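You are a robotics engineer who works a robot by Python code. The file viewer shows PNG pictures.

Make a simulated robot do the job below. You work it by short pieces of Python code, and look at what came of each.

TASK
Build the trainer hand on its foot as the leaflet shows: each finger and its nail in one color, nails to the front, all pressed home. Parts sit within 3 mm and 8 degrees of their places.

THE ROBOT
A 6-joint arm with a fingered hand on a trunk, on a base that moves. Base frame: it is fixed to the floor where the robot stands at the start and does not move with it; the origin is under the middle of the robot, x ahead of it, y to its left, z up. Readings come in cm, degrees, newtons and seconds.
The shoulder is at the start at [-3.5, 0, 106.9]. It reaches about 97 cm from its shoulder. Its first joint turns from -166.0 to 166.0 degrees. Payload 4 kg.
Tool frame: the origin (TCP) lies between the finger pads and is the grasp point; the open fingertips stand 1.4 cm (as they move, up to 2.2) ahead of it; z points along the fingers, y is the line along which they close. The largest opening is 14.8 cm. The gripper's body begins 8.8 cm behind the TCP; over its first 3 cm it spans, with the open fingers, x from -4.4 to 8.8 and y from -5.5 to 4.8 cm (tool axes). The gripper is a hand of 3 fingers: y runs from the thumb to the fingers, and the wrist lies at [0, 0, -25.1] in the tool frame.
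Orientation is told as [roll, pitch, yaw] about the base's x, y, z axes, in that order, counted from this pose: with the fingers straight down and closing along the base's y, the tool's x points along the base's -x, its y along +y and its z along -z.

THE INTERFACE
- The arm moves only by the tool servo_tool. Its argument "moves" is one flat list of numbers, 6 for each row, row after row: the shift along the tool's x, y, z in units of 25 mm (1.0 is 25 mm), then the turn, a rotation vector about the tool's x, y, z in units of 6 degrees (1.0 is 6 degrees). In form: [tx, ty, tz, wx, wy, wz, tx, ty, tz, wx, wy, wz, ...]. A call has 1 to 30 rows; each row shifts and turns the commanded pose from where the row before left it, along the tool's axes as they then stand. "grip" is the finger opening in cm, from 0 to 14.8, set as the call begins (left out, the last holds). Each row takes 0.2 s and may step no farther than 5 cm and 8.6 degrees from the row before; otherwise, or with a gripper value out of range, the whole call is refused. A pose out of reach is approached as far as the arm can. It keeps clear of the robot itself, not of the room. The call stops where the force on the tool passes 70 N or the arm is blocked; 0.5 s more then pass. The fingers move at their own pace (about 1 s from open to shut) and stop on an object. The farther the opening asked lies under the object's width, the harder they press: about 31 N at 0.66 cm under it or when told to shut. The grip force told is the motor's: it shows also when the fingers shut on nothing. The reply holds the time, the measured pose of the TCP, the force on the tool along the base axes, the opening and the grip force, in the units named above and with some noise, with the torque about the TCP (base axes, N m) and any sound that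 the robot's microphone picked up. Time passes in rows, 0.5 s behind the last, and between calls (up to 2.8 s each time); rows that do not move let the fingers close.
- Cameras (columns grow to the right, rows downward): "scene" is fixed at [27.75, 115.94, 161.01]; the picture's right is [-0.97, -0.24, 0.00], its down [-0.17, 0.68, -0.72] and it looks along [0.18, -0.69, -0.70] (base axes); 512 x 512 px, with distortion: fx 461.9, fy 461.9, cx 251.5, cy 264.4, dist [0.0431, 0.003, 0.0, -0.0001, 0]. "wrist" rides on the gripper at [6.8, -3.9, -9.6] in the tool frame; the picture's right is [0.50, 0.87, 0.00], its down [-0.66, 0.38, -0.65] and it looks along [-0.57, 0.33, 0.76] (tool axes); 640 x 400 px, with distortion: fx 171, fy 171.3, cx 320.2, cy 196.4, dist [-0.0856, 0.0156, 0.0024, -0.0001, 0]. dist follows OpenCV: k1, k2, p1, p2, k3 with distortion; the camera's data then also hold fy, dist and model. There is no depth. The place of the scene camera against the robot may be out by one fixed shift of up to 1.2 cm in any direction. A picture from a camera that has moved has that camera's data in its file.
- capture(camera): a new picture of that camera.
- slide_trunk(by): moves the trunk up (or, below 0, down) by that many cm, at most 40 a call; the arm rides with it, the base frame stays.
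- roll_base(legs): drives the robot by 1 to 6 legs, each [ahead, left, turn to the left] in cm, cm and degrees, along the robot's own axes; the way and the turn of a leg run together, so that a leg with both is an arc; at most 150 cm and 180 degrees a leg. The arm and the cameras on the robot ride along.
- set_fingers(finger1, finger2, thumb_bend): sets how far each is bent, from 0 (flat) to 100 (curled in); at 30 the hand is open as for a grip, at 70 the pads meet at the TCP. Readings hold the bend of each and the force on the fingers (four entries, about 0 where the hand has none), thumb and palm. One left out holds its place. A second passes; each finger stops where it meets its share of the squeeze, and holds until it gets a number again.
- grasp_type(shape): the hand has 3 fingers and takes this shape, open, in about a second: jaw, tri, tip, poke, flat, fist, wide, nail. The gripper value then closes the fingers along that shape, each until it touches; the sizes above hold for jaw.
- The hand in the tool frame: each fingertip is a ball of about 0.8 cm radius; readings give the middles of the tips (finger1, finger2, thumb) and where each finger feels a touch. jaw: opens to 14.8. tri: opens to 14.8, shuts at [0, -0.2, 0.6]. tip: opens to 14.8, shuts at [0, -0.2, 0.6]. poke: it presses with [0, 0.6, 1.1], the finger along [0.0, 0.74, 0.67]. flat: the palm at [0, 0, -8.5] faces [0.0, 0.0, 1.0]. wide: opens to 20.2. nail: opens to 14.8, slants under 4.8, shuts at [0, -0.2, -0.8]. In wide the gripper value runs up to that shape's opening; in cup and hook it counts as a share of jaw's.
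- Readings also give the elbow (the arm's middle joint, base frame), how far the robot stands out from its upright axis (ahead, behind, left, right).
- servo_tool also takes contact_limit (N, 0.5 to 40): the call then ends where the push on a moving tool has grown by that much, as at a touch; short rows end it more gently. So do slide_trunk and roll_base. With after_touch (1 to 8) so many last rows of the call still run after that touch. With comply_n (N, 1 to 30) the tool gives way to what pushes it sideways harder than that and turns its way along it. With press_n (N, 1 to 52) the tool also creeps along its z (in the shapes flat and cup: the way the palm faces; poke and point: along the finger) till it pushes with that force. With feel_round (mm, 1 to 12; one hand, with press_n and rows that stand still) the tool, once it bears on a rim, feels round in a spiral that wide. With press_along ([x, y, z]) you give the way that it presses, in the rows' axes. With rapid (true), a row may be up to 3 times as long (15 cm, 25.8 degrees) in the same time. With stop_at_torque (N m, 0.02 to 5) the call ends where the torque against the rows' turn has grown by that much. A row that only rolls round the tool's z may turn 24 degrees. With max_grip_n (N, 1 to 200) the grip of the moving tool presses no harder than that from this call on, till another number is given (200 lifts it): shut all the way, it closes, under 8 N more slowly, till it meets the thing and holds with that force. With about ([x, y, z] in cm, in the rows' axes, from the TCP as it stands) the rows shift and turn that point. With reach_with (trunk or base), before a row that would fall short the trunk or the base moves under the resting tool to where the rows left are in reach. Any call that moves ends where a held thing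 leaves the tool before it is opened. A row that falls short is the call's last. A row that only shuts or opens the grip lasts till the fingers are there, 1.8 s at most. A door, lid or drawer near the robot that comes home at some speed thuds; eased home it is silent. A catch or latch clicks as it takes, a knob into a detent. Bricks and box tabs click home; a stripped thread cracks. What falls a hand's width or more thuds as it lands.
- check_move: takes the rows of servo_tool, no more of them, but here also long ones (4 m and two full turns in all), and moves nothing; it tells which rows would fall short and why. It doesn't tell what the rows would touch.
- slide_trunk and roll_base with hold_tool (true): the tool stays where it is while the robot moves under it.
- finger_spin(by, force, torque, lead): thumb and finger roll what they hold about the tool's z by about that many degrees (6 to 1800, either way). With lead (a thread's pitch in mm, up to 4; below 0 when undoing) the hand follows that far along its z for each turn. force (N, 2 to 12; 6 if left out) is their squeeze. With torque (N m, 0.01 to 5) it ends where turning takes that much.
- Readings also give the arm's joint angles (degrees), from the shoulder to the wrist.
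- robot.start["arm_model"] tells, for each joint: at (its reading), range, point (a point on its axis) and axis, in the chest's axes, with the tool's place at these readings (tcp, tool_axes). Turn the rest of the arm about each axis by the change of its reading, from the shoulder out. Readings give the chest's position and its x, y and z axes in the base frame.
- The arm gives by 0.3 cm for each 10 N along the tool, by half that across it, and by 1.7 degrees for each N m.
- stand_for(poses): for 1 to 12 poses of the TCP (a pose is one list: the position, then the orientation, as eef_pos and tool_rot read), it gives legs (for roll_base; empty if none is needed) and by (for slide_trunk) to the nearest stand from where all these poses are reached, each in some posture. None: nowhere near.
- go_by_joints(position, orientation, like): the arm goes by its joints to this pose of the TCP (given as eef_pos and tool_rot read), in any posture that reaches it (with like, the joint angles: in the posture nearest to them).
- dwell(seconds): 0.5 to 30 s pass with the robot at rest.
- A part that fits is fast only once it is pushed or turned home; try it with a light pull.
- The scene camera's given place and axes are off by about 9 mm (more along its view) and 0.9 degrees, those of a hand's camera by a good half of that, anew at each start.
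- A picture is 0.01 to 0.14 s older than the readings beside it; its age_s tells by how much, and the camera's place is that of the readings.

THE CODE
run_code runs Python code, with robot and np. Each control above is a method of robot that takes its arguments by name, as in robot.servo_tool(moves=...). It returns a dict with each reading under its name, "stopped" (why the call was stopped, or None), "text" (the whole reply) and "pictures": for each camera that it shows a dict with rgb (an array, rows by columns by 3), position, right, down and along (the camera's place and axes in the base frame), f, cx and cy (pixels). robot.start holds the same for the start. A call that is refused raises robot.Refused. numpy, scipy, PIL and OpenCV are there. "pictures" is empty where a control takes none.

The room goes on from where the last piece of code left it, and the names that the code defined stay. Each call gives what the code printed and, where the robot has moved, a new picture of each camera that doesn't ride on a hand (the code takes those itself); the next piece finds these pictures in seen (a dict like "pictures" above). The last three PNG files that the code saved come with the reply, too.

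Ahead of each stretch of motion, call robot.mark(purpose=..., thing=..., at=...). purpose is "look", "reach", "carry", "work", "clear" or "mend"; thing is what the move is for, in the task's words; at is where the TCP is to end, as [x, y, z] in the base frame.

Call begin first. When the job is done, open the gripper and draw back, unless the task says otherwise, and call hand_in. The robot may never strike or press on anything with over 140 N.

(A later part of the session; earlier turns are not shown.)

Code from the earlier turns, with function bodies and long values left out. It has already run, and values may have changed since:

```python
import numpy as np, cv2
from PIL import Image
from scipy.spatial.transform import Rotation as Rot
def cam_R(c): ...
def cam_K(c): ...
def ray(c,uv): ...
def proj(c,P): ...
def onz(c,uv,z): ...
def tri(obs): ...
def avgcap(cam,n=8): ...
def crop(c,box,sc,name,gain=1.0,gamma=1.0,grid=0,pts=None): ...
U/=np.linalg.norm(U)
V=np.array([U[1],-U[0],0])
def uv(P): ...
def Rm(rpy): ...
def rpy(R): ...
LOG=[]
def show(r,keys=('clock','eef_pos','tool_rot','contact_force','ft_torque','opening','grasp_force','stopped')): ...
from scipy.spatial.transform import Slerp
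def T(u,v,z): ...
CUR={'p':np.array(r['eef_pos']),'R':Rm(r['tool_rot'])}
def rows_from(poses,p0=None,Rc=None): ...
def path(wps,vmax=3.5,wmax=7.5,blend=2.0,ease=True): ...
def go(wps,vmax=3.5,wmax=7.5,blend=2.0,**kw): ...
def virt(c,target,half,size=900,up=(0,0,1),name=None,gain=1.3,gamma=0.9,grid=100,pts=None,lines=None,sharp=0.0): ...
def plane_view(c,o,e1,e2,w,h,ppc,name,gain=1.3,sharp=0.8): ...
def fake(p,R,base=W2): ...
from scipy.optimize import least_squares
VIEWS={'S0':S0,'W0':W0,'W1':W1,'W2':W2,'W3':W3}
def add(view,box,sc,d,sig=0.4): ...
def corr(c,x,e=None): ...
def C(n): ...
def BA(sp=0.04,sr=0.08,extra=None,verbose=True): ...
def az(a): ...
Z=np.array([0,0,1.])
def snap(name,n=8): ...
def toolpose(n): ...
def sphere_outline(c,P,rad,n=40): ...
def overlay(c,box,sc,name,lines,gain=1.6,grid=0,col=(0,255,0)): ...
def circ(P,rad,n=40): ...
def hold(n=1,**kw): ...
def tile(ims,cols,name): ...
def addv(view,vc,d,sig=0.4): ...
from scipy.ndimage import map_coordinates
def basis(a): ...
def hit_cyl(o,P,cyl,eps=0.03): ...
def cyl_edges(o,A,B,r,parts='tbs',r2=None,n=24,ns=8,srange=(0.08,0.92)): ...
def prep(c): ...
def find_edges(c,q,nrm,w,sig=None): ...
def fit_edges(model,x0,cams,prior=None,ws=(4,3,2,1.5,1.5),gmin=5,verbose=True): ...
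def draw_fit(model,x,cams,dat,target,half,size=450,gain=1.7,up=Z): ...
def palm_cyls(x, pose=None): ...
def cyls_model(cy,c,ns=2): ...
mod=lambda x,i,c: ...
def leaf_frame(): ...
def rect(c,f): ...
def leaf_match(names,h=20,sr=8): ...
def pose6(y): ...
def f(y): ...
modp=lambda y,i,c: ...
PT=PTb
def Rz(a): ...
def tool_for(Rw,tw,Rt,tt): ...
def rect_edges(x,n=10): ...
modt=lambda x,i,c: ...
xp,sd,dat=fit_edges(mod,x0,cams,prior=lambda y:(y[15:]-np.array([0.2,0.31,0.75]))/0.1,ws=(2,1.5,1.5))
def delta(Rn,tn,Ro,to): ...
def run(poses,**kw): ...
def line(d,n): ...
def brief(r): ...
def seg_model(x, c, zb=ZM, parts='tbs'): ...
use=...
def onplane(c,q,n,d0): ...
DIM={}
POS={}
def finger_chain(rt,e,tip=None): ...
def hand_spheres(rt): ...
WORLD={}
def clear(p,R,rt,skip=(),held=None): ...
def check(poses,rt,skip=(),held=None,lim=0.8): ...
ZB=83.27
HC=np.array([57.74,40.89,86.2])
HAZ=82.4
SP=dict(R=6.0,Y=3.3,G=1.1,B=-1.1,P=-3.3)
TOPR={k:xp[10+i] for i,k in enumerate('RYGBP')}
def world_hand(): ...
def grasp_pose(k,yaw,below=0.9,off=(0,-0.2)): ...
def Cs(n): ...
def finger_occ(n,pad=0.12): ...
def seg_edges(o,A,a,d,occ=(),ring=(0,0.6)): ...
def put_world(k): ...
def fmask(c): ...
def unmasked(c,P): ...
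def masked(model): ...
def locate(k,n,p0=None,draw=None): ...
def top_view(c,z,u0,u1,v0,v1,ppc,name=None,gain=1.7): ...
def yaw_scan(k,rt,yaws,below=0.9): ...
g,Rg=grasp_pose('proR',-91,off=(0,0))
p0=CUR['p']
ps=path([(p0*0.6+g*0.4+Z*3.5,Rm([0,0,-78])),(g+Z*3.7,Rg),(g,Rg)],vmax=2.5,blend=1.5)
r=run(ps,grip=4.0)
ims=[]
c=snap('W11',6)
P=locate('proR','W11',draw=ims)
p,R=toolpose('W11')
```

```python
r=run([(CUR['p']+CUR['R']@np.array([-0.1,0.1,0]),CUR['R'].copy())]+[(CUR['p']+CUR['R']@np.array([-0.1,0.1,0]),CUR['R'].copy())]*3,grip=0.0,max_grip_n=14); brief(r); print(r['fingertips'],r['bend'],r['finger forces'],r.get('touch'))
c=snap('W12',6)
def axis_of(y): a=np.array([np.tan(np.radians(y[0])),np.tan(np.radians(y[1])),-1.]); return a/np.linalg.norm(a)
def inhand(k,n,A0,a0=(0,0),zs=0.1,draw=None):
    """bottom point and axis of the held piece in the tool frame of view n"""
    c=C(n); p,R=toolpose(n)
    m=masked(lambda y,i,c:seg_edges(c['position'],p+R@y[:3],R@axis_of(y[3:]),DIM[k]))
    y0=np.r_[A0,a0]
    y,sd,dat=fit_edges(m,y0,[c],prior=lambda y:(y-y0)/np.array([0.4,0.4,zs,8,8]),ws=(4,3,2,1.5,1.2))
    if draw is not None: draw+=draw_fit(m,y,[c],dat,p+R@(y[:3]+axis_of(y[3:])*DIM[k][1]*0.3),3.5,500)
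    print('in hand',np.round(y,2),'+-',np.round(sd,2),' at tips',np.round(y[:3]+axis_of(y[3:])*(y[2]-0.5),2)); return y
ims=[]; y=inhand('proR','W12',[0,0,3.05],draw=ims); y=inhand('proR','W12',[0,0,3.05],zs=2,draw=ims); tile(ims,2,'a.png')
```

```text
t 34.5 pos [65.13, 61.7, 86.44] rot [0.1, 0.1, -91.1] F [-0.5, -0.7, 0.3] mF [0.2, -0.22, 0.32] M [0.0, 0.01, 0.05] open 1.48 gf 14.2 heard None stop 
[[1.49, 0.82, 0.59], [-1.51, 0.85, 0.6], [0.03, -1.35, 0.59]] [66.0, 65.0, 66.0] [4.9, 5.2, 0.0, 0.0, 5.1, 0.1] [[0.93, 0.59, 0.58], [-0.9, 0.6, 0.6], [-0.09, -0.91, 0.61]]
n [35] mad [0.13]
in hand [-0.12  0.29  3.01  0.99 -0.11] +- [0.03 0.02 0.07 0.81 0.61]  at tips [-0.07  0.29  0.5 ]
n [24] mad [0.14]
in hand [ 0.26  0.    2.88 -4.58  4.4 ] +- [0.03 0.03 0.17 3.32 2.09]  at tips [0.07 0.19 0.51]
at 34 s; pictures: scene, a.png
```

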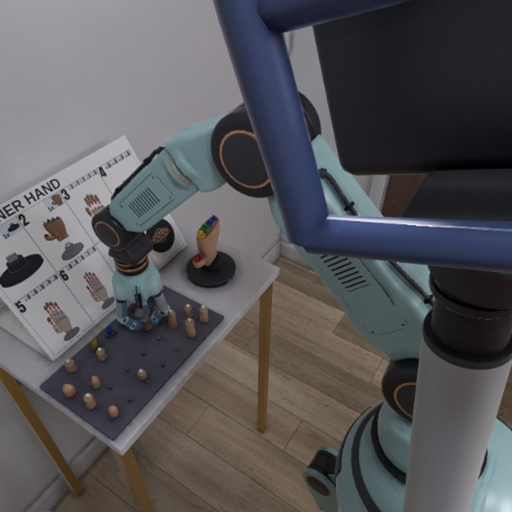

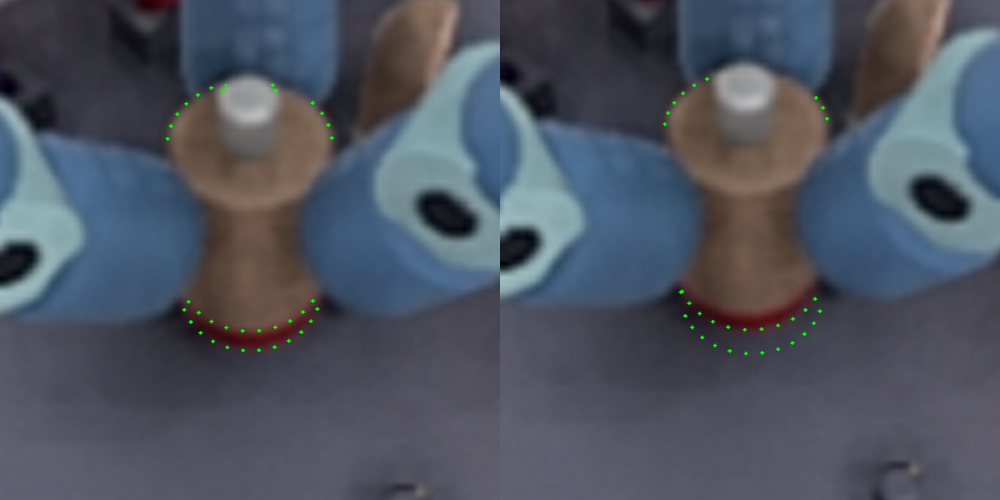

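```python
def fmask0(c):
    if '_m0' not in c: c['_m0']=cv2.erode(fmask(c),cv2.getStructuringElement(cv2.MORPH_ELLIPSE,(3,3)))
    return c['_m0']
CH=dict(R=1,Y=2,G=0,B=0,P=1)
def find_edges2(c,q,nrm,w,ch):
    g=prep(c); t=np.arange(-w-1,w+1.01,0.25); X=q[:,None,0]+t*nrm[:,None,0]; Y=q[:,None,1]+t*nrm[:,None,1]
    pr=np.stack([map_coordinates(g[...,k],[Y,X],order=1,mode='nearest') for k in range(3)],-1)
    lum=pr.mean(-1,keepdims=True); p2=lum+2.0*(pr-lum); gr=np.linalg.norm(p2[:,8:]-p2[:,:-8],axis=-1)/2; tt=t[4:-4]
    for k in range(3):
        gr[ch==k]=np.maximum(0,-(pr[ch==k][:,8:,k]-pr[ch==k][:,:-8,k]))/2*1.7
        gr[ch==k+3]=np.maximum(0,(pr[ch==k+3][:,8:,k]-pr[ch==k+3][:,:-8,k]))/2*1.7
    sc=gr*np.exp(-0.5*(tt/w)**2); i=np.clip(sc.argmax(1),1,len(tt)-2); k=np.arange(len(q))
    for _ in range(3): i=np.clip(i+np.where(gr[k,i+1]>gr[k,i],1,np.where(gr[k,i-1]>gr[k,i],-1,0)),1,len(tt)-2)
    y0,y1,y2=gr[k,i-1],gr[k,i],gr[k,i+1]; den=y0-2*y1+y2; off=np.where(den<-1e-9,0.5*(y0-y2)/np.where(den<-1e-9,den,-1),0)
    ok=(y1>=y0)&(y1>=y2)&(q[:,0]>3)&(q[:,0]<g.shape[1]-4)&(q[:,1]>3)&(q[:,1]<g.shape[0]-4)
    return tt[i]+0.25*np.clip(off,-1,1),y1*ok
def fit2(model,x0,cams,prior=None,ws=(4,3,2,1.5,1.2),gmin=4,verbose=True,mask=True):
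    """model(x,i,cam)->(P,Tn,vis,Pin,ch): Pin a point inside, ch -1 any edge, 0..2 drop / 3..5 rise of that channel going out"""
    x=np.array(x0,float)
    for w in ws:
        dat=[]
        for i,c in enumerate(cams):
            P,Tn,vis,Pin,ch=model(x,i,c); q=proj(c,P); t=proj(c,P+0.01*Tn)-q; t/=np.linalg.norm(t,axis=1)[:,None]+1e-12; nrm=np.c_[t[:,1],-t[:,0]]
            nrm*=np.where(((q-proj(c,Pin))*nrm).sum(1)<0,-1,1)[:,None]
            if mask and c['f']<300:
                m=fmask0(c); qi=np.round(q-2.0*nrm).astype(int); vis=vis&(m[np.clip(qi[:,1],0,399),np.clip(qi[:,0],0,639)]==0)
            d,g=find_edges2(c,q,nrm,w,ch); wt=vis*(g>gmin)*np.minimum(g/15,1); dat.append((q+d[:,None]*nrm,nrm,wt))
        def f(y):
            out=[]
            for i,c in enumerate(cams):
                e=((proj(c,model(y,i,c)[0])-dat[i][0])*dat[i][1]).sum(1)/0.35; k=max(1.0,w/2)
                out.append(np.sign(e)*k*np.sqrt(np.log1p((e/k)**2))*dat[i][2])
            if prior: out.append(prior(y))
            return np.concatenate(out)
        s=least_squares(f,x,max_nfev=15); x=s.x
    sd=np.sqrt(np.diag(np.linalg.pinv(s.jac.T@s.jac)))
    res=[((proj(c,model(x,i,c)[0])-dat[i][0])*dat[i][1]).sum(1)[dat[i][2]>0] for i,c in enumerate(cams)]
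    if verbose: print('n',[len(e) for e in res],'mad',[round(float(np.median(abs(e))),2) if len(e) else None for e in res],end=' ')
    return x,sd,dat
def draw2(model,x,cams,dat,target,half,size=450,gain=1.7,up=Z):
    ims=[]
    for i,c in enumerate(cams):
        v=virt(c,target[i] if np.ndim(target)==2 else target,half,size,up=up,gain=gain,grid=0,sharp=0.5); o=v['img']; P=model(x,i,c)[0]
        for q,k in zip(proj(v,P),dat[i][2]):
            if k>0: cv2.circle(o,(int(q[0]*8),int(q[1]*8)),10,(0,255,0),-1,cv2.LINE_AA,3)
        ims.append(o)
    return ims
def cat(parts):
    out=[[],[],[],[],[]]
    for P,Tn,vis,Pin,ch in parts:
        n=len(P); out[0].append(P);out[1].append(Tn);out[2].append(np.broadcast_to(vis,n));out[3].append(np.broadcast_to(Pin,(n,3)));out[4].append(np.broadcast_to(ch,n))
    return tuple(np.concatenate(o) for o in out)
def seg2(o,A,a,d,col,occ=(),top=True,body=True):
    B=A+a*d[1]; Pg=B+a*d[4]; parts=[]
    if body:
        P,Tn=cyl_edges(o,A,B,d[2],'s',r2=d[3],ns=12); parts.append((P,Tn,True,(A+B)/2,-1))
        P,Tn=cyl_edges(o,A+a*d[0],B,d[2],'b',n=16); parts.append((P[1:-1],Tn[1:-1],True,A+a*d[0],CH[col]))
    if top:
        P,Tn=cyl_edges(o,A,B,d[3],'t',n=20); parts.append((P,Tn,~hit_cyl(o,P,(B,Pg,0.45)),B,-1))
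        P,Tn=cyl_edges(o,A,B,d[3]-0.02,'n',n=12); parts.append((P,Tn,True,B,0))
        P,Tn=cyl_edges(o,B,Pg,0.3,'ts',n=10,ns=3,srange=(0.5,0.9)); parts.append((P,Tn,True,B+a*d[4]*0.7,2))
    P,Tn,vis,Pin,ch=cat(parts); vis=vis.copy()
    for cy in occ: vis&=~hit_cyl(o,P,cy)
    return P,Tn,vis,Pin,ch
use2=dict(use); use2['proR']=['W2','W3','W4','W6','S0']; use2['midP']=use['midP']+['W10']; use2['proP']=use['proP']+['W10']; use2['midB']=use['midB']+['W10','W11']; use2['proG']=use['proG']+['W10','W11']; use2['midY']=use['midY']+['W10']
for k,vv in use2.items():
    cams=[C(v) for v in vv]; P0=POS[k] if k!='proR' else PT['proR']
    m=lambda x,i,c:seg2(c['position'],np.array([x[0],x[1],ZB]),Z,x[2:],k[-1])
    x,sd,dat=fit2(m,np.r_[P0[:2],DIM[k]],cams,ws=(2,1.5,1.2)); DIM[k]=x[2:]
    if k!='proR': POS[k][:2]=x[:2]
    print(k,np.round(x,2))
def locate(k,n,p0=None,draw=None):
    c=C(n); p0=POS[k] if p0 is None else p0
    m=lambda x,i,c:seg2(c['position'],x,Z,DIM[k],k[-1])
    x,sd,dat=fit2(m,p0,[c],prior=lambda y:(y-p0)/np.array([0.3,0.3,0.08]))
    if draw is not None: draw+=draw2(m,x,[c],dat,x+Z*DIM[k][1]/2,3.2,450)
    return x
def tipcentre(ft):
    ft=np.array(ft); A=2*(ft[1:,:2]-ft[0,:2]); b=(ft[1:,:2]**2).sum(1)-(ft[0,:2]**2).sum(); cc=np.linalg.solve(A,b); return np.r_[cc,ft[:,2].mean()],np.linalg.norm(ft[0,:2]-cc)
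def inhand(k,n,A0,a0=(0,0),zs=0.08,draw=None):
    c=C(n); p,R=toolpose(n)
    m=lambda y,i,c:seg2(c['position'],p+R@y[:3],R@axis_of(y[3:]),DIM[k],k[-1])
    y0=np.r_[A0,a0]
    y,sd,dat=fit2(m,y0,[c],prior=lambda y:(y-y0)/np.array([0.4,0.4,zs,8,8]))
    if draw is not None: draw+=draw2(m,y,[c],dat,p+R@(y[:3]+axis_of(y[3:])*DIM[k][1]*0.1),3.8,450)
    print('in hand',np.round(y,2),'+-',np.round(sd,2),' at tips',np.round(y[:3]+axis_of(y[3:])*(y[2]-0.55),2),'tips',np.round(tipcentre(VIEWS[n]['rd']['fingertips'])[0],2)); return y
ims=[]; P=locate('proR','W11',draw=ims); p,R=toolpose('W11'); print(P,R.T@(P-p))
y=inhand('proR','W12',[0,0.2,3.05],zs=2,draw=ims); y=inhand('proR','W12',[0,0.2,3.05],draw=ims); tile(ims,3,'a.png')
```

```text
n [78, 77, 73, 79, 80] mad [0.14, 0.21, 0.22, 0.26, 0.22] proR [66.13 70.58  0.69  3.43  1.04  1.01  0.92]
n [71, 76, 74, 70, 73] mad [0.21, 0.21, 0.26, 0.19, 0.18] proY [60.38 59.46  1.06  3.98  0.88  0.89  0.94]
n [73, 80, 80, 78, 85, 76, 68, 9] mad [0.19, 0.23, 0.27, 0.22, 0.25, 0.25, 0.26, 0.53] proG [55.67 61.12  0.57  4.5   0.93  0.91  0.88]
n [65, 77, 60, 82, 74] mad [0.2, 0.22, 0.27, 0.25, 0.15] proB [54.2  56.86  0.63  4.05  0.88  0.86  0.89]
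n [76, 74, 75, 41, 75] mad [0.26, 0.22, 0.23, 0.26, 0.39] proP [67.8  80.67  0.58  3.19  0.82  0.79  0.85]
n [68, 72, 72, 82, 68, 66] mad [0.19, 0.21, 0.25, 0.29, 0.2, 0.28] midY [58.04 55.91  0.85  2.29  0.87  0.84  0.91]
n [77, 67, 74, 73, 72, 77] mad [0.24, 0.21, 0.23, 0.24, 0.28, 0.19] midG [75.18 74.61  0.6   2.57  0.84  0.88  0.92]
n [75, 74, 75, 76, 76, 67, 41] mad [0.19, 0.22, 0.15, 0.26, 0.21, 0.39, 0.64] midB [70.75 70.75  0.68  2.49  0.82  0.84  0.92]
n [73, 70, 74, 74, 74, 84] mad [0.17, 0.26, 0.2, 0.18, 0.17, 0.14] midP [61.27 73.06  0.74  1.9   0.8   0.77  0.93]
n [79] mad [0.26] [65.25077973 61.73527594 83.31207343] [-0.09800585  0.1513096   3.02540545]
n [57] mad [0.19] in hand [-0.04  0.28  3.11 -1.1   0.57] +- [0.03 0.02 0.05 0.39 0.34]  at tips [-0.09  0.3   0.55] tips [-0.02  0.26  0.59]
n [57] mad [0.2] in hand [-0.03  0.28  3.09 -1.07  0.48] +- [0.02 0.02 0.04 0.38 0.33]  at tips [-0.08  0.3   0.55] tips [-0.02  0.26  0.59]
at 34 s; pictures: a.png
```

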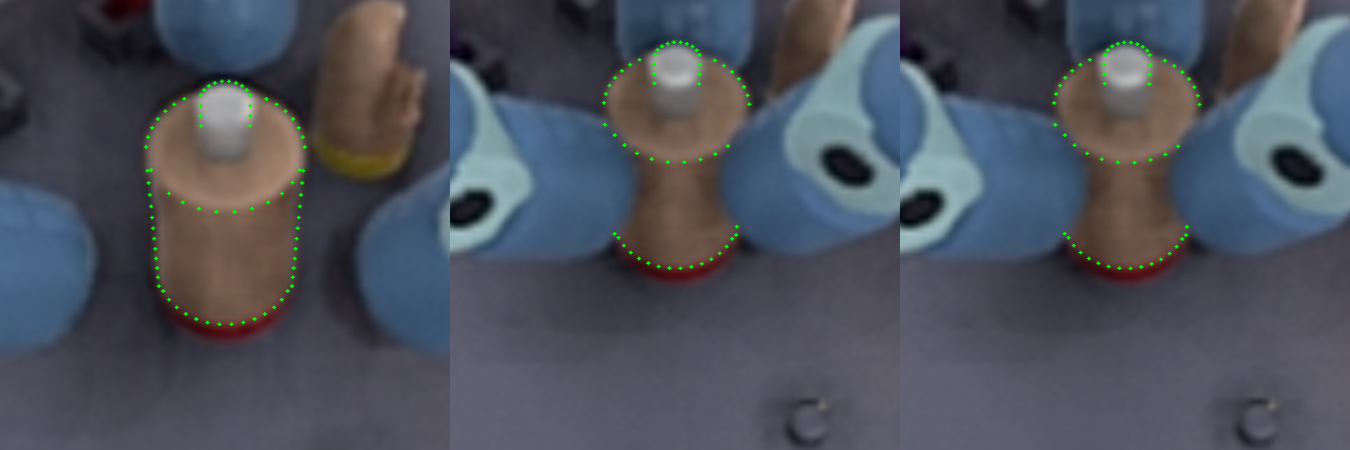

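```python
_fe2=find_edges2
def find_edges2(c,q,nrm,w,ch):
    d,g=_fe2(c,q,nrm,w,ch); j=ch==6
    if j.any():
        if '_y' not in c:
            G=prep(c); yl=(G[...,1]-G[...,2]); c['_y']={'_g':np.stack([yl]*3,-1)}
        d[j],g[j]=_fe2(c['_y'],q[j],nrm[j],w,np.full(j.sum(),3))
    return d,g
CH['Y']=6
for k in('proY','midY'):
    cams=[C(v) for v in use2[k]]; m=lambda x,i,c:seg2(c['position'],np.array([x[0],x[1],ZB]),Z,x[2:],k[-1]); DIM[k][0]=0.65
    x,sd,dat=fit2(m,np.r_[POS[k][:2],DIM[k]],cams,ws=(2,1.5,1.2)); DIM[k]=x[2:]; POS[k][:2]=x[:2]; print(k,np.round(x,2))
for k in POS:
    if k in DIM: put_world(k)
Rb=Rz(HAZ); tb=HC.copy()
yy,sd,dat=fit_edges(masked(modp),np.zeros(6),[C('W8'),C('W9')],prior=lambda y:y[3:5]/0.01,ws=(3,2,1.5,1.5)); print(np.round(yy,2))
HC=HC+yy[:3]; HAZ+=yy[5]; print(HC,HAZ)
TOP={k:HC+az(HAZ)*SP[k]+Z*xp[5+i] for i,k in enumerate('RYGBP')}; world_hand(); YA,YB=HAZ-150,HAZ-90
HELD=dict(k='proR',y=y); WORLD.pop('proR')
def held_spheres():
    k=HELD['k'];y=HELD['y']; rr=DIM[k][2]; a=axis_of(y[3:]); return np.array([[*(y[:3]+a*t),rr] for t in np.linspace(rr*0.6,DIM[k][1],5)])
def align_R(yaw,a_t):
    R=Rm([0,0,yaw]); v=R@a_t; ax=np.cross(v,Z); return Rot.from_rotvec(ax).as_matrix()@R
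def hover_pose(col,yaw,h=2.4):
    y=HELD['y']; R=align_R(yaw,axis_of(y[3:])) if np.hypot(*y[3:5])>2 else Rm([0,0,yaw]); return TOP[col]+Z*h-R@y[:3],R
p,R=hover_pose('R',YA); p0=CUR['p'].copy()
ps=path([(p0+Z*7,CUR['R']),(p+az(HAZ)*3+Z*0.8,R),(p,R)],vmax=3.5,blend=2.0); check(ps,1.65,held=held_spheres()); print(len(ps),p)
robot.mark(purpose='carry',thing='red base piece of the thumb',at=list(p-Z*2.4))
r=run(ps); brief(r); print(r['fingertips'],r['finger forces'])
c=snap('W13',8); ims=[]; y=inhand('proR','W13',y[:3],y[3:],draw=ims)
p13,R13=toolpose('W13'); hc=(p13+R13@y[:3],p13+R13@(y[:3]+axis_of(y[3:])*3.43),1.12)
def discs(x,c,cols,occ=()):
    o=c['position']; parts=[]; cy=[]
    for i,k in enumerate('RYGBP'):
        P=HC+x[:3]+az(HAZ+x[3])*SP[k]+Z*xp[5+i]; cy.append((k,P,xp[10+i]))
    for k,P,rr in cy:
        if k not in cols: continue
        Q,Tn=cyl_edges(o,P-Z*xp[15],P,rr,'tb',n=18); vis=np.ones(len(Q),bool)
        for k2,P2,r2 in cy:
            vis&=~hit_cyl(o,Q,(P2,P2+Z*0.8,0.4))
            if k2!=k: vis&=~hit_cyl(o,Q,(P2-Z*1.0,P2,r2+0.08))
        for q in occ: vis&=~hit_cyl(o,Q,q)
        parts.append((Q,Tn,vis,P,-1))
    return cat(parts)
m=lambda x,i,c:discs(x,c,'RYGBP',[hc])
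x,sd,dat=fit2(m,np.zeros(4),[c],prior=lambda x:x/np.array([0.3,0.3,0.05,0.3])); print(np.round(x,2),np.round(sd,2))
ims+=draw2(m,x,[c],dat,TOP['R']+Z*3,6,450); tile(ims,2,'a.png'); crop(c,(160,40,480,280),3,'b.png',gain=1.5)
print('bottom - seat',hc[0]-(TOP['R']+x[:3]))
```

```text
n [70, 71, 74, 66, 68] mad [0.19, 0.2, 0.24, 0.19, 0.19] proY [60.38 59.47  0.98  3.98  0.88  0.89  0.94]
n [64, 68, 71, 70, 64, 69] mad [0.18, 0.19, 0.25, 0.26, 0.19, 0.26] midY [58.04 55.91  0.64  2.28  0.88  0.84  0.91]
n [142, 186] mad [0.46, 0.31]
[ 0.05  0.01 -0.17 -0.   -0.    0.61]
[57.79107623 40.90332844 86.03099336] 83.01382659422637
clearance {'fingY': 0.38, 'palm': 0.27, 'mat': 0.53}
8 [58.25363279 46.78154953 97.17140312]
t 36.6 pos [58.35, 46.7, 97.23] rot [-0.1, 0.1, -66.9] F [0.7, -0.6, 0.4] mF None M [-0.02, 0.0, 0.02] open 1.56 gf 13.9 heard None stop 
[[1.27, 0.76, 0.53], [-1.4, 0.83, 0.4], [-0.03, -1.44, 0.5]] [11.6, 12.2, 0.0, 0.0, 11.8, 0.0]
n [52] mad [0.25] in hand [-0.17  0.25  3.1   0.3   1.4 ] +- [0.03 0.02 0.05 0.48 0.39]  at tips [-0.15  0.32  0.55] tips [-0.08  0.08  0.48]
n [37] mad [0.28] [ 0.03  0.04 -0.03 -0.22] [0.03 0.02 0.04 0.21]
bottom - seat [-0.16527703 -0.09082706  2.53828192]
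at 37 s; pictures: scene, a.png, b.png
```

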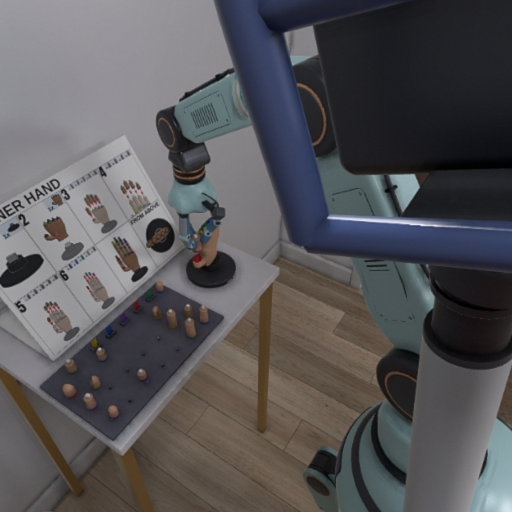

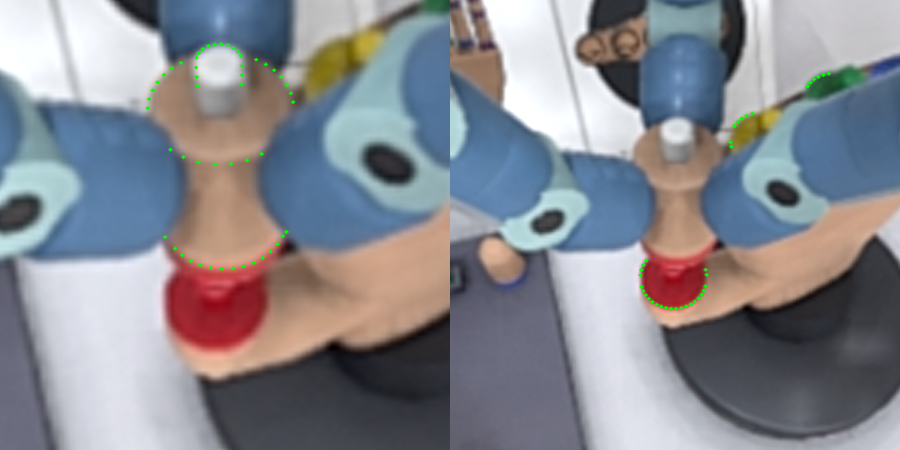

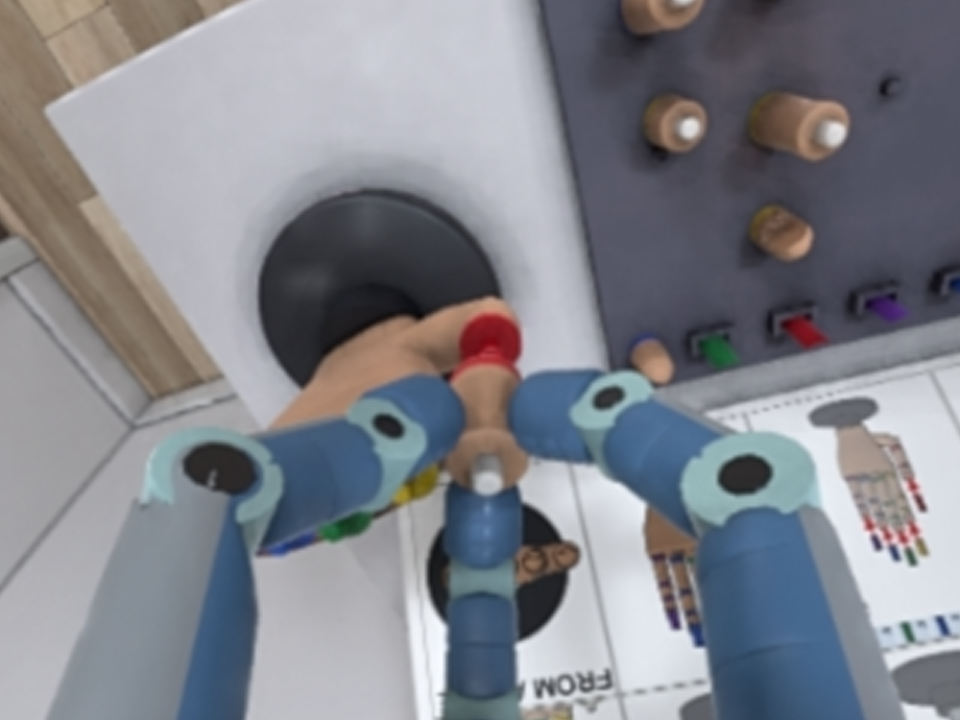

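```python
def descend(err,limit=9,over=0.55,first=1.2,R=None):
    p0=CUR['p'].copy(); R=CUR['R'].copy() if R is None else R; pS=p0-np.array(err)
    h=err[2]; ps=[]; top=min(h-0.2,first)
    ps.append((pS+Z*(h+top)/2,R)); ps.append((pS+Z*top,R)); n=int(np.ceil((top+over)/0.3))
    ps+=[(pS+Z*(top-(top+over)*(i+1)/n),R) for i in range(n)]
    z0=LOG[-1]['eef_pos'][2]
    r=run(ps,contact_limit=limit); brief(r); print('   above seat by',round(r['eef_pos'][2]-(z0-h),2),'cmd',round(CUR['p'][2]-pS[2],2),r['finger forces'],r['fingertips']); return r
robot.mark(purpose='work',thing='red base piece of the thumb',at=list(CUR['p']-Z*2.5))
r=descend(hc[0]-(TOP['R']+x[:3]))
c=snap('W14',4); ims=[]; y2=inhand('proR','W14',y[:3],y[3:],zs=0.3,draw=ims); p,R=toolpose('W14'); print(p+R@y2[:3]-TOP['R']); tile(ims,1,'a.png')
```

```text
t 38.8 pos [58.56, 47.02, 95.03] rot [-0.2, 0.0, -67.0] F [-1.7, -0.9, -0.4] mF None M [0.0, 0.03, 0.0] open 1.61 gf 14.5 heard None stop stopped in row 8: the force on the tool changed by as much a
   above seat by 0.34 cmd 0.4 [12.6, 13.3, 0.0, 0.0, 13.6, 0.0] [[1.27, 0.76, 0.53], [-1.4, 0.83, 0.4], [-0.03, -1.44, 0.5]]
n [50] mad [0.21] in hand [-0.09  0.23  3.08 -0.83  1.88] +- [0.03 0.02 0.06 0.48 0.39]  at tips [-0.13  0.31  0.55] tips [-0.08  0.08  0.48]
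[-0.10356307 -0.05295677  0.19867624]
at 39 s; pictures: scene, a.png
```

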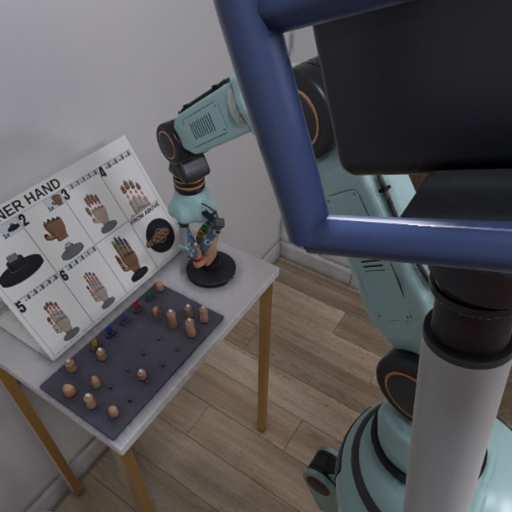

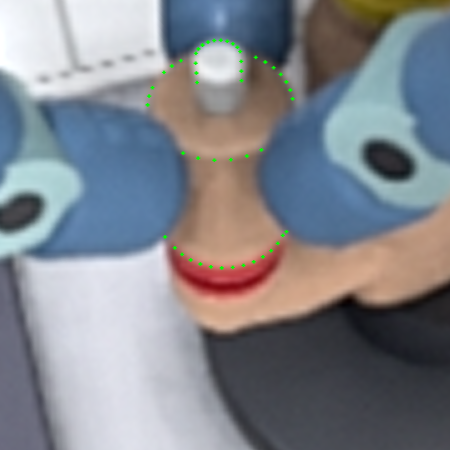

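```python
r=run(line([-0.05,-0.03,-1.1],6),contact_limit=20); brief(r); print(r['finger forces'],r['fingertips'],CUR['p'])
c=snap('W15',4); ims=[]; y2=inhand('proR','W15',y[:3],y[3:],zs=0.3,draw=ims); p,R=toolpose('W15'); print(p+R@y2[:3]-TOP['R']); tile(ims,1,'a.png')
```

```text
t 40.2 pos [58.46, 46.89, 94.6] rot [0.1, -0.4, -66.9] F [-1.2, -0.9, 14.7] mF None M [-0.03, -0.02, 0.02] open 1.67 gf 13.9 heard snap stop 
[14.8, 15.6, 0.1, 0.1, 16.1, 0.0] [[1.27, 0.76, 0.53], [-1.4, 0.83, 0.4], [0.02, -1.37, 0.5]] [58.36890982 46.84237659 93.93      ]
n [48] mad [0.25] in hand [-0.1   0.32  3.04 -1.81  0.75] +- [0.03 0.02 0.06 0.48 0.41]  at tips [-0.18  0.35  0.55] tips [-0.08  0.12  0.48]
[ 0.09788125  0.17087281 -0.27592172]
at 40 s; pictures: scene, a.png
```

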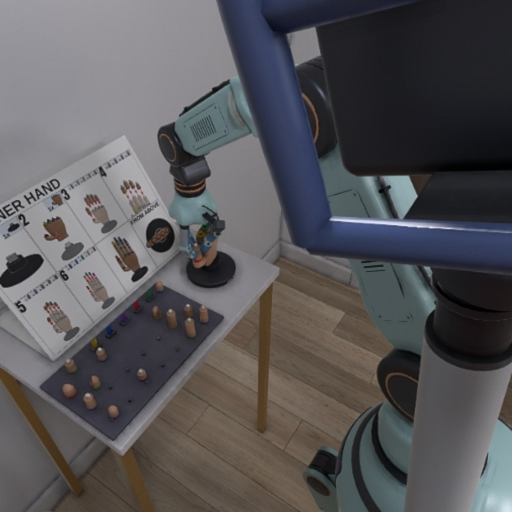

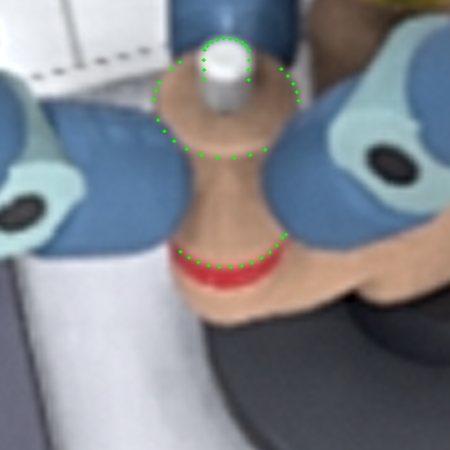

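```python
def pull(up=0.16):
    z=LOG[-1]['eef_pos'][2]; q=CUR['p'].copy(); q[2]=z+up; R=CUR['R'].copy()
    r=run([((CUR['p']+q)/2,R),(q,R),(q,R),(q,R)]); brief(r); print('   rose',round(r['eef_pos'][2]-z,2)); return r
def release(k,col,rise,opening=4.0,yaw=None):
    p0,R=CUR['p'].copy(),CUR['R'].copy(); R2=R if yaw is None else Rm([0,0,yaw])
    robot.mark(purpose='clear',thing=NAME[k],at=list(p0+Z*rise))
    r=run([(p0,R)]+path([(p0+Z*rise,R2)],vmax=2.5),grip=opening); brief(r)
    if k in DIM and k[:3]!='tip': TOP[col]=TOP[col]+Z*DIM[k][1]; TOPR[col]=max(TOPR[col],0); LAST[col]=k; world_hand()
    return r
CN=dict(R='red',Y='yellow',G='green',B='blue',P='purple'); PN=dict(pro='base piece',mid='middle piece',tip='fingertip',nail='nail')
NAME={a+b:'%s %s'%(CN[b],PN[a]) for a in PN for b in CN}; LAST={}
def see_top(col,n,draw=None,occ=(),zs=0.05):
    k=LAST[col]; c=C(n); A0=TOP[col]-Z*DIM[k][1]
    m=lambda x,i,c:seg2(c['position'],A0+x,Z,DIM[k],col,occ=list(occ)+others(col))
    x,sd,dat=fit2(m,np.zeros(3),[c],prior=lambda x:x/np.array([0.3,0.3,zs]),ws=(3,2,1.5,1.2)); print('top',col,np.round(x,2),np.round(sd,2))
    if draw is not None: draw+=draw2(m,x,[c],dat,TOP[col],3.8,450)
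    return x
def others(col):
    out=[]
    for k in 'RYGBP':
        if k!=col: out+=[(A,A+Z*h,rr+0.05) for A,h,rr in WORLD['fing'+k]]
    return out
robot.mark(purpose='work',thing=NAME['proR'],at=list(CUR['p']+Z*0.8))
r=pull()
if r['mean force'][2]<-1.5:
    r=release('proR','R',3.3); c=snap('W16',6); ims=[]; x=see_top('R','W16',ims); tile(ims,1,'a.png')
for k in('proY','proG','proB','proP'): print(k); yaw_scan(k,2.75,range(-110,20,10))
```

```text
t 41.1 pos [58.46, 46.87, 94.71] rot [0.1, 0.0, -67.0] F [0.7, -1.4, -2.0] mF [-0.11, -0.84, -1.5] M [0.02, 0.0, -0.02] open 1.61 gf 13.9 heard None stop 
   rose 0.11
proY
[(-110, 'proG', -0.22), (-100, 'proG', -0.1), (-90, 'proG', 0.27), (-80, 'proG', 0.79), (-70, 'tipY', 0.42), (-60, 'tipY', 0.16), (-50, 'tipY', 0.07), (-40, 'tipY', 0.18), (-30, 'midY', 0.19), (-20, 'midY', 0.32), (-10, 'proG', 0.33), (0, 'proG', -0.07), (10, 'proG', -0.22)]
proG
[(-110, 'proB', 0.66), (-100, 'proB', 1.18), (-90, 'proY', 1.59), (-80, 'proY', 1.08), (-70, 'proY', 0.64), (-60, 'proY', 0.32), (-50, 'proY', 0.2), (-40, 'proB', 0.28), (-30, 'proB', -0.06), (-20, 'proB', -0.2), (-10, 'proB', -0.1), (0, 'proB', 0.21), (10, 'proB', 0.66)]
proB
[(-110, 'proG', 0.55), (-100, 'proG', -0.0), (-90, 'proG', -0.45), (-80, 'proG', -0.66), (-70, 'proG', -0.51), (-60, 'proG', -0.09), (-50, 'midY', 0.02), (-40, 'midY', -0.01), (-30, 'midY', 0.2), (-20, 'midY', 0.46), (-10, 'midY', 0.83), (0, 'proG', 1.13), (10, 'proG', 0.55)]
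proP
[(-110, 'tipG', -0.28), (-100, 'tipG', -0.36), (-90, 'tipG', -0.17), (-80, 'tipG', 0.21), (-70, 'tipG', 0.68), (-60, 'tipR', 0.64), (-50, 'tipR', 0.44), (-40, 'tipR', 0.46), (-30, 'tipR', 0.67), (-20, 'tipG', 0.97), (-10, 'tipG', 0.47), (0, 'tipG', 0.03), (10, 'tipG', -0.28)]
at 41 s; pictures: scene
```

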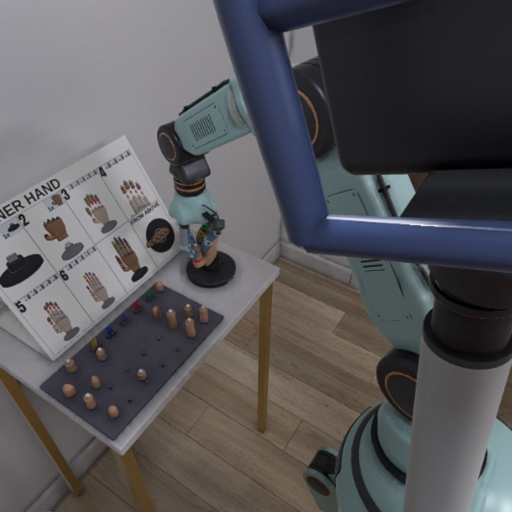

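```python
r=release('proR','R',3.3); c=snap('W16',6); ims=[]; x=see_top('R','W16',ims)
def best_path(cands,rt,held=None,skip=(),need=0.9,**kw):
    best=None
    for w in cands:
        ps=path(w,**kw); m={}; pp=CUR['p']
        for p,R in ps:
            for q in(p,(p+pp)/2):
                for k,d in clear(q,R,rt,skip,held).items(): m[k]=min(m.get(k,99),d)
            pp=p
        # clearances that the two ends already have are not the path's doing
        e0=clear(CUR['p'],CUR['R'],rt,skip,held); e1=clear(*ps[-1],rt,skip,held)
        bad=min(d-min(need,e0[k]-0.12,e1[k]-0.12) for k,d in m.items())
        if best is None or bad>best[0]: best=(bad,ps,m)
        if bad>=0: break
    print('path rows',len(best[1]),'margin',round(best[0],2),{k:round(float(d),2) for k,d in best[2].items() if d<0.9}); return best[1],best[0]
def slerp(Ra,Rb,t): return Slerp([0,1],Rot.from_matrix(np.array([Ra,Rb])))(t).as_matrix()
def reach(k,g,Rg,opening=4.0,rt=2.75,minm=-0.25):
    p0,Rc=CUR['p'].copy(),CUR['R'].copy(); cands=[]
    for up in(0,1.5,3,5):
        for h in(4,5.5,7,9):
            for f in(0.25,0.45):
                q=p0+(g-p0)*f; q[2]=p0[2]+up
                cands.append([(q,slerp(Rc,Rg,f)),(g+Z*h,Rg),(g,Rg)])
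    cands=[[(g+Z*h,Rg),(g,Rg)] for h in(4,5.5,7)]+cands
    ps,m=best_path(cands,rt,vmax=3.5,blend=1.8)
    if m<minm: raise RuntimeError('no clear path')
    robot.mark(purpose='reach',thing=NAME[k],at=list(g))
    r=run(ps,grip=opening); brief(r); return r
NV=[16]
def shot(n=6):
    NV[0]+=1; nm='W%d'%NV[0]; snap(nm,n); return nm
g,Rg=grasp_pose('proY',-79,off=(0,0.1)); r=reach('proY',g,Rg)
n=shot(); P=locate('proY',n,draw=ims); p,R=toolpose(n); At=R.T@(P-p); print(np.round(P-POS['proY'],2),'in tool',np.round(At,2)); tile(ims,2,'a.png'); crop(C(n),(0,0,640,400),2,'b.png',gain=1.4)
```

```text
t 43.2 pos [58.45, 46.93, 98.03] rot [0.1, 0.0, -67.0] F [0.1, -0.1, -0.2] mF None M [0.01, -0.01, 0.01] open 4.14 gf 0.0 heard None stop 
n [72] mad [0.21] top R [-0.13  0.1  -0.08] [0.02 0.01 0.04]
path rows 7 margin 0.12 {'proG': 0.83, 'tipY': 0.85}
t 45.1 pos [60.26, 59.45, 86.7] rot [-0.1, -0.1, -78.9] F [-0.2, 0.3, -0.9] mF None M [-0.02, -0.01, 0.02] open 4.15 gf 0.1 heard None stop 
n [64] mad [0.27] [ 0.09  0.07 -0.05] in tool [-0.15  0.37  3.56]
at 45 s; pictures: scene, a.png, b.png
```

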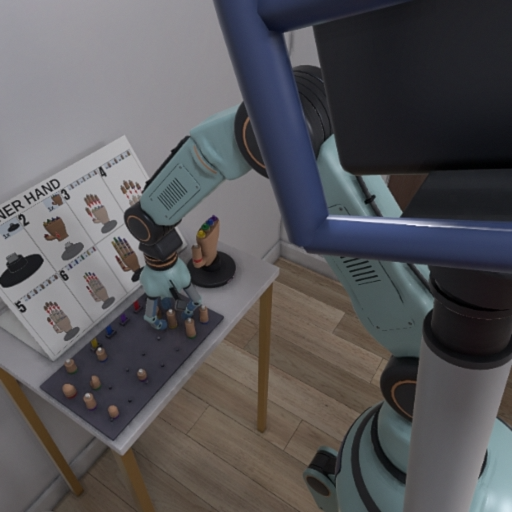

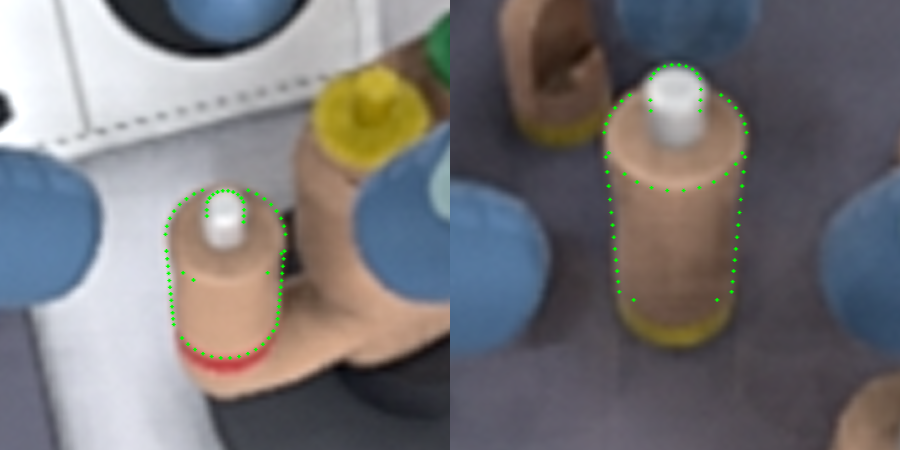

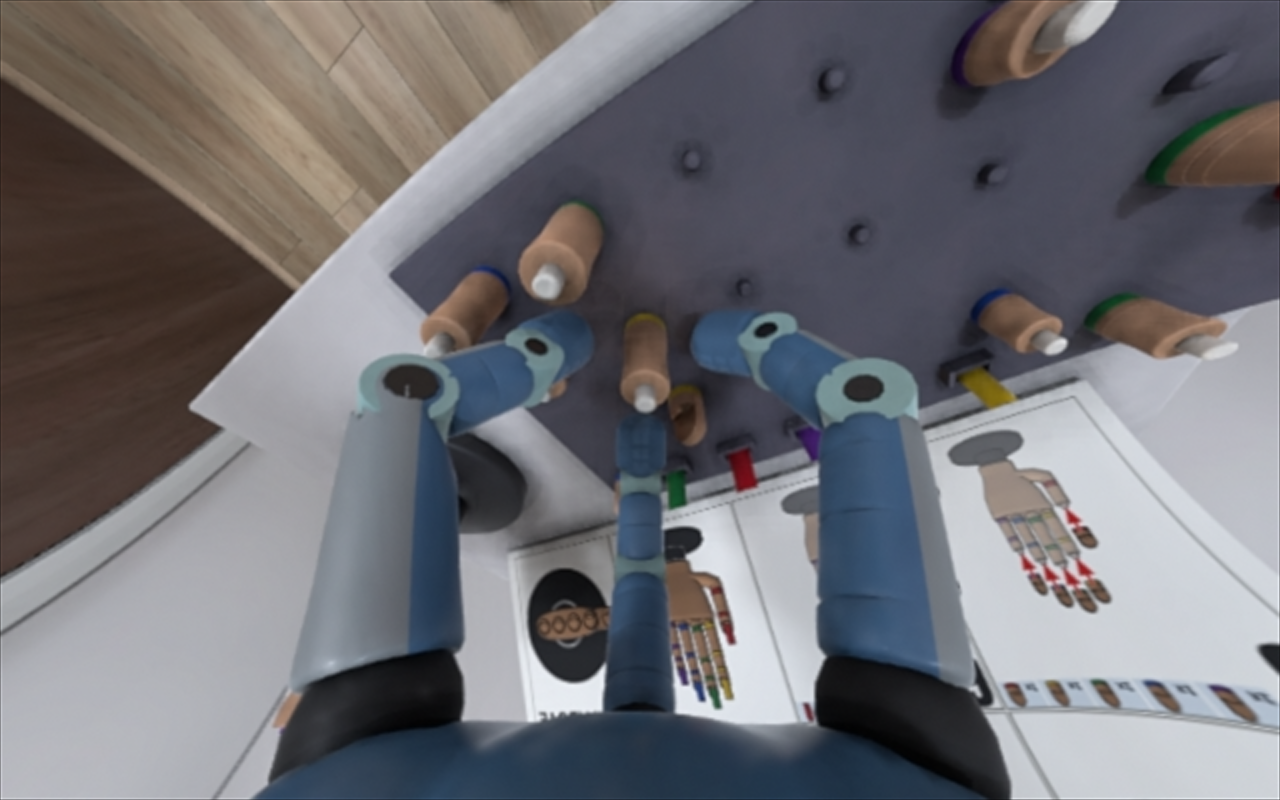

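```python
DIM['proY'][0]=0.62
GC=np.array([-0.1,0.22])
def grip(k,At,force=14):
    d=np.r_[At[:2]-GC,0]; q=CUR['p']+(CUR['R']@d if np.linalg.norm(d)>0.15 else 0); R=CUR['R'].copy()
    r=run([(q,R)]*3,grip=0.0,max_grip_n=force); brief(r); print('  ',r['fingertips'],r['finger forces'])
    WORLD.pop(k,None); return r
def carry(k,col,yaw,h=2.4,lift=1.5,minm=-0.3,rt=1.6):
    p,R=hover_pose(col,yaw,h); p0,Rc=CUR['p'].copy(),CUR['R'].copy(); cands=[]
    for extra in(0.6,1.5,3):
        for l in(4,6,8,11):
            for back in(2.5,5):
                u=(p0-p)*[1,1,0]; u/=np.linalg.norm(u)
                cands.append([(p0+Z*l,Rc),(p+u*back+Z*extra,slerp(Rc,R,0.93)),(p,R)])
    for extra in(2,3.5,5):
        for l in(5,8,11): cands.append([(p0+Z*l,Rc),(p+u*5+Z*extra,slerp(Rc,R,0.9)),(p+Z*extra,R),(p,R)])
    ps,m=best_path(cands,rt,held=held_spheres(),vmax=3.5,blend=1.8)
    if m<minm: raise RuntimeError('no clear path')
    robot.mark(purpose='carry',thing=NAME[k],at=list(p-Z*h))
    r=run(ps); brief(r); print('  ',r['fingertips'],r['finger forces']); return r
def aim(k,col,ims):
    n=shot(8); c=C(n); y=inhand(k,n,HELD['y'][:3],HELD['y'][3:],draw=ims); HELD['y']=y; p,R=toolpose(n); a=R@axis_of(y[3:]); A=p+R@y[:3]
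    hc=(A,A+a*DIM[k][1],DIM[k][2]+0.08)
    if col in LAST: x=see_top(col,n,ims,occ=[hc])
    else:
        occ=[hc]+[(TOP[j]-Z*DIM[LAST[j]][1],TOP[j],TOPR[j]+0.05) for j in LAST]
        m=lambda x,i,c:discs(x,c,col,occ)
        x,sd,dat=fit2(m,np.zeros(4),[c],prior=lambda x:x/np.array([0.3,0.3,0.03,0.01])); print('disc',np.round(x,2),np.round(sd,2)); ims+=draw2(m,x,[c],dat,TOP[col],3.8,450)
    err=A-(TOP[col]+x[:3]); print('err',np.round(err,2),'tilt',np.round(np.degrees(a[:2]),1)); return err,a
r=grip('proY',At)
ims=[]; n=shot(); HELD=dict(k='proY',y=inhand('proY',n,[GC[0],GC[1],At[2]],draw=ims))
r=carry('proY','Y',YA)
err,a=aim('proY','Y',ims); tile(ims,3,'a.png')
```

```text
t 46.2 pos [60.51, 59.53, 86.81] rot [0.0, -0.2, -78.9] F [0.3, 0.0, 0.1] mF [-0.3, 0.03, 0.07] M [-0.02, 0.02, 0.03] open 1.61 gf 0.2 heard None stop 
   [[1.36, 0.78, 0.58], [-1.42, 0.82, 0.59], [0.0, -1.57, 0.59]] [0.4, 0.7, 0.0, 0.0, 0.6, 0.1]
n [58] mad [0.2] in hand [-0.23  0.11  3.62  0.11  1.33] +- [0.03 0.02 0.05 0.35 0.31]  at tips [-0.22  0.19  0.55] tips [-0.04  0.02  0.59]
path rows 8 margin 0.32 {'mat': 0.6}
t 48.3 pos [57.89, 44.47, 102.62] rot [0.1, -0.1, -67.0] F [-0.5, -0.7, -1.1] mF None M [-0.01, -0.03, -0.02] open 1.53 gf 13.7 heard None stop 
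   [[1.23, 0.55, 0.48], [-1.16, 0.63, 0.53], [-0.03, -1.39, 0.46]] [11.9, 12.6, 0.0, 0.0, 12.3, 0.0]
n [54] mad [0.25] in hand [-0.19  0.17  3.61 -1.17  0.75] +- [0.03 0.02 0.05 0.38 0.32]  at tips [-0.25  0.21  0.55] tips [ 0.01 -0.04  0.49]
n [23] mad [0.19] disc [ 0.09 -0.   -0.   -0.  ] [0.02 0.02 0.03 0.01]
err [-0.28  0.16  2.4 ] tilt [ 1.1 -0.8]
at 48 s; pictures: scene, a.png
```

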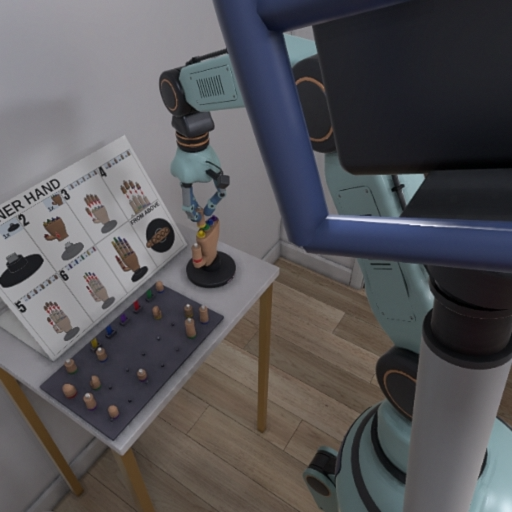

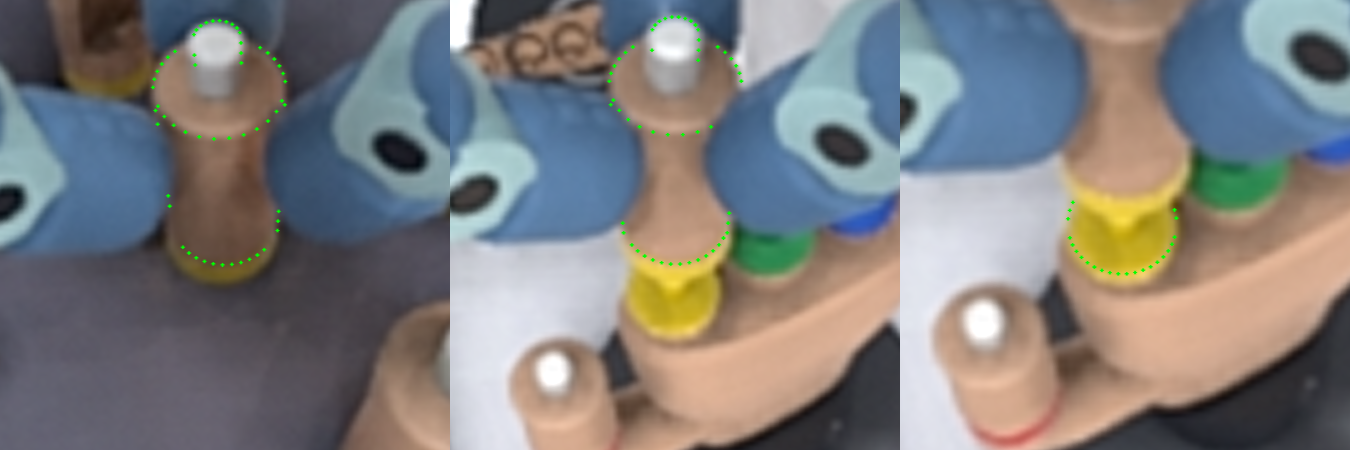

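```python
robot.mark(purpose='work',thing=NAME['proY'],at=list(CUR['p']-err))
r=descend(err,limit=17,over=0.7)
n=shot(4); ims=[]; y2=inhand('proY',n,HELD['y'][:3],HELD['y'][3:],zs=0.3,draw=ims); p,R=toolpose(n); print(p+R@y2[:3]-TOP['Y']); tile(ims,1,'a.png')
```

```text
t 50.6 pos [58.32, 44.43, 99.9] rot [0.1, -0.3, -66.9] F [-2.0, 0.2, 8.5] mF None M [0.0, 0.03, 0.01] open 1.61 gf 14.2 heard snap stop 
   above seat by -0.32 cmd -0.7 [13.6, 13.9, 0.0, 0.0, 14.2, 0.0] [[1.23, 0.55, 0.48], [-1.16, 0.63, 0.53], [-0.03, -1.39, 0.46]]
n [55] mad [0.37] in hand [-0.09  0.06  3.48 -1.99  2.24] +- [0.03 0.02 0.06 0.45 0.35]  at tips [-0.19  0.18  0.55] tips [ 0.01 -0.04  0.49]
[ 0.22330766  0.051539   -0.20251677]
at 51 s; pictures: scene, a.png
```

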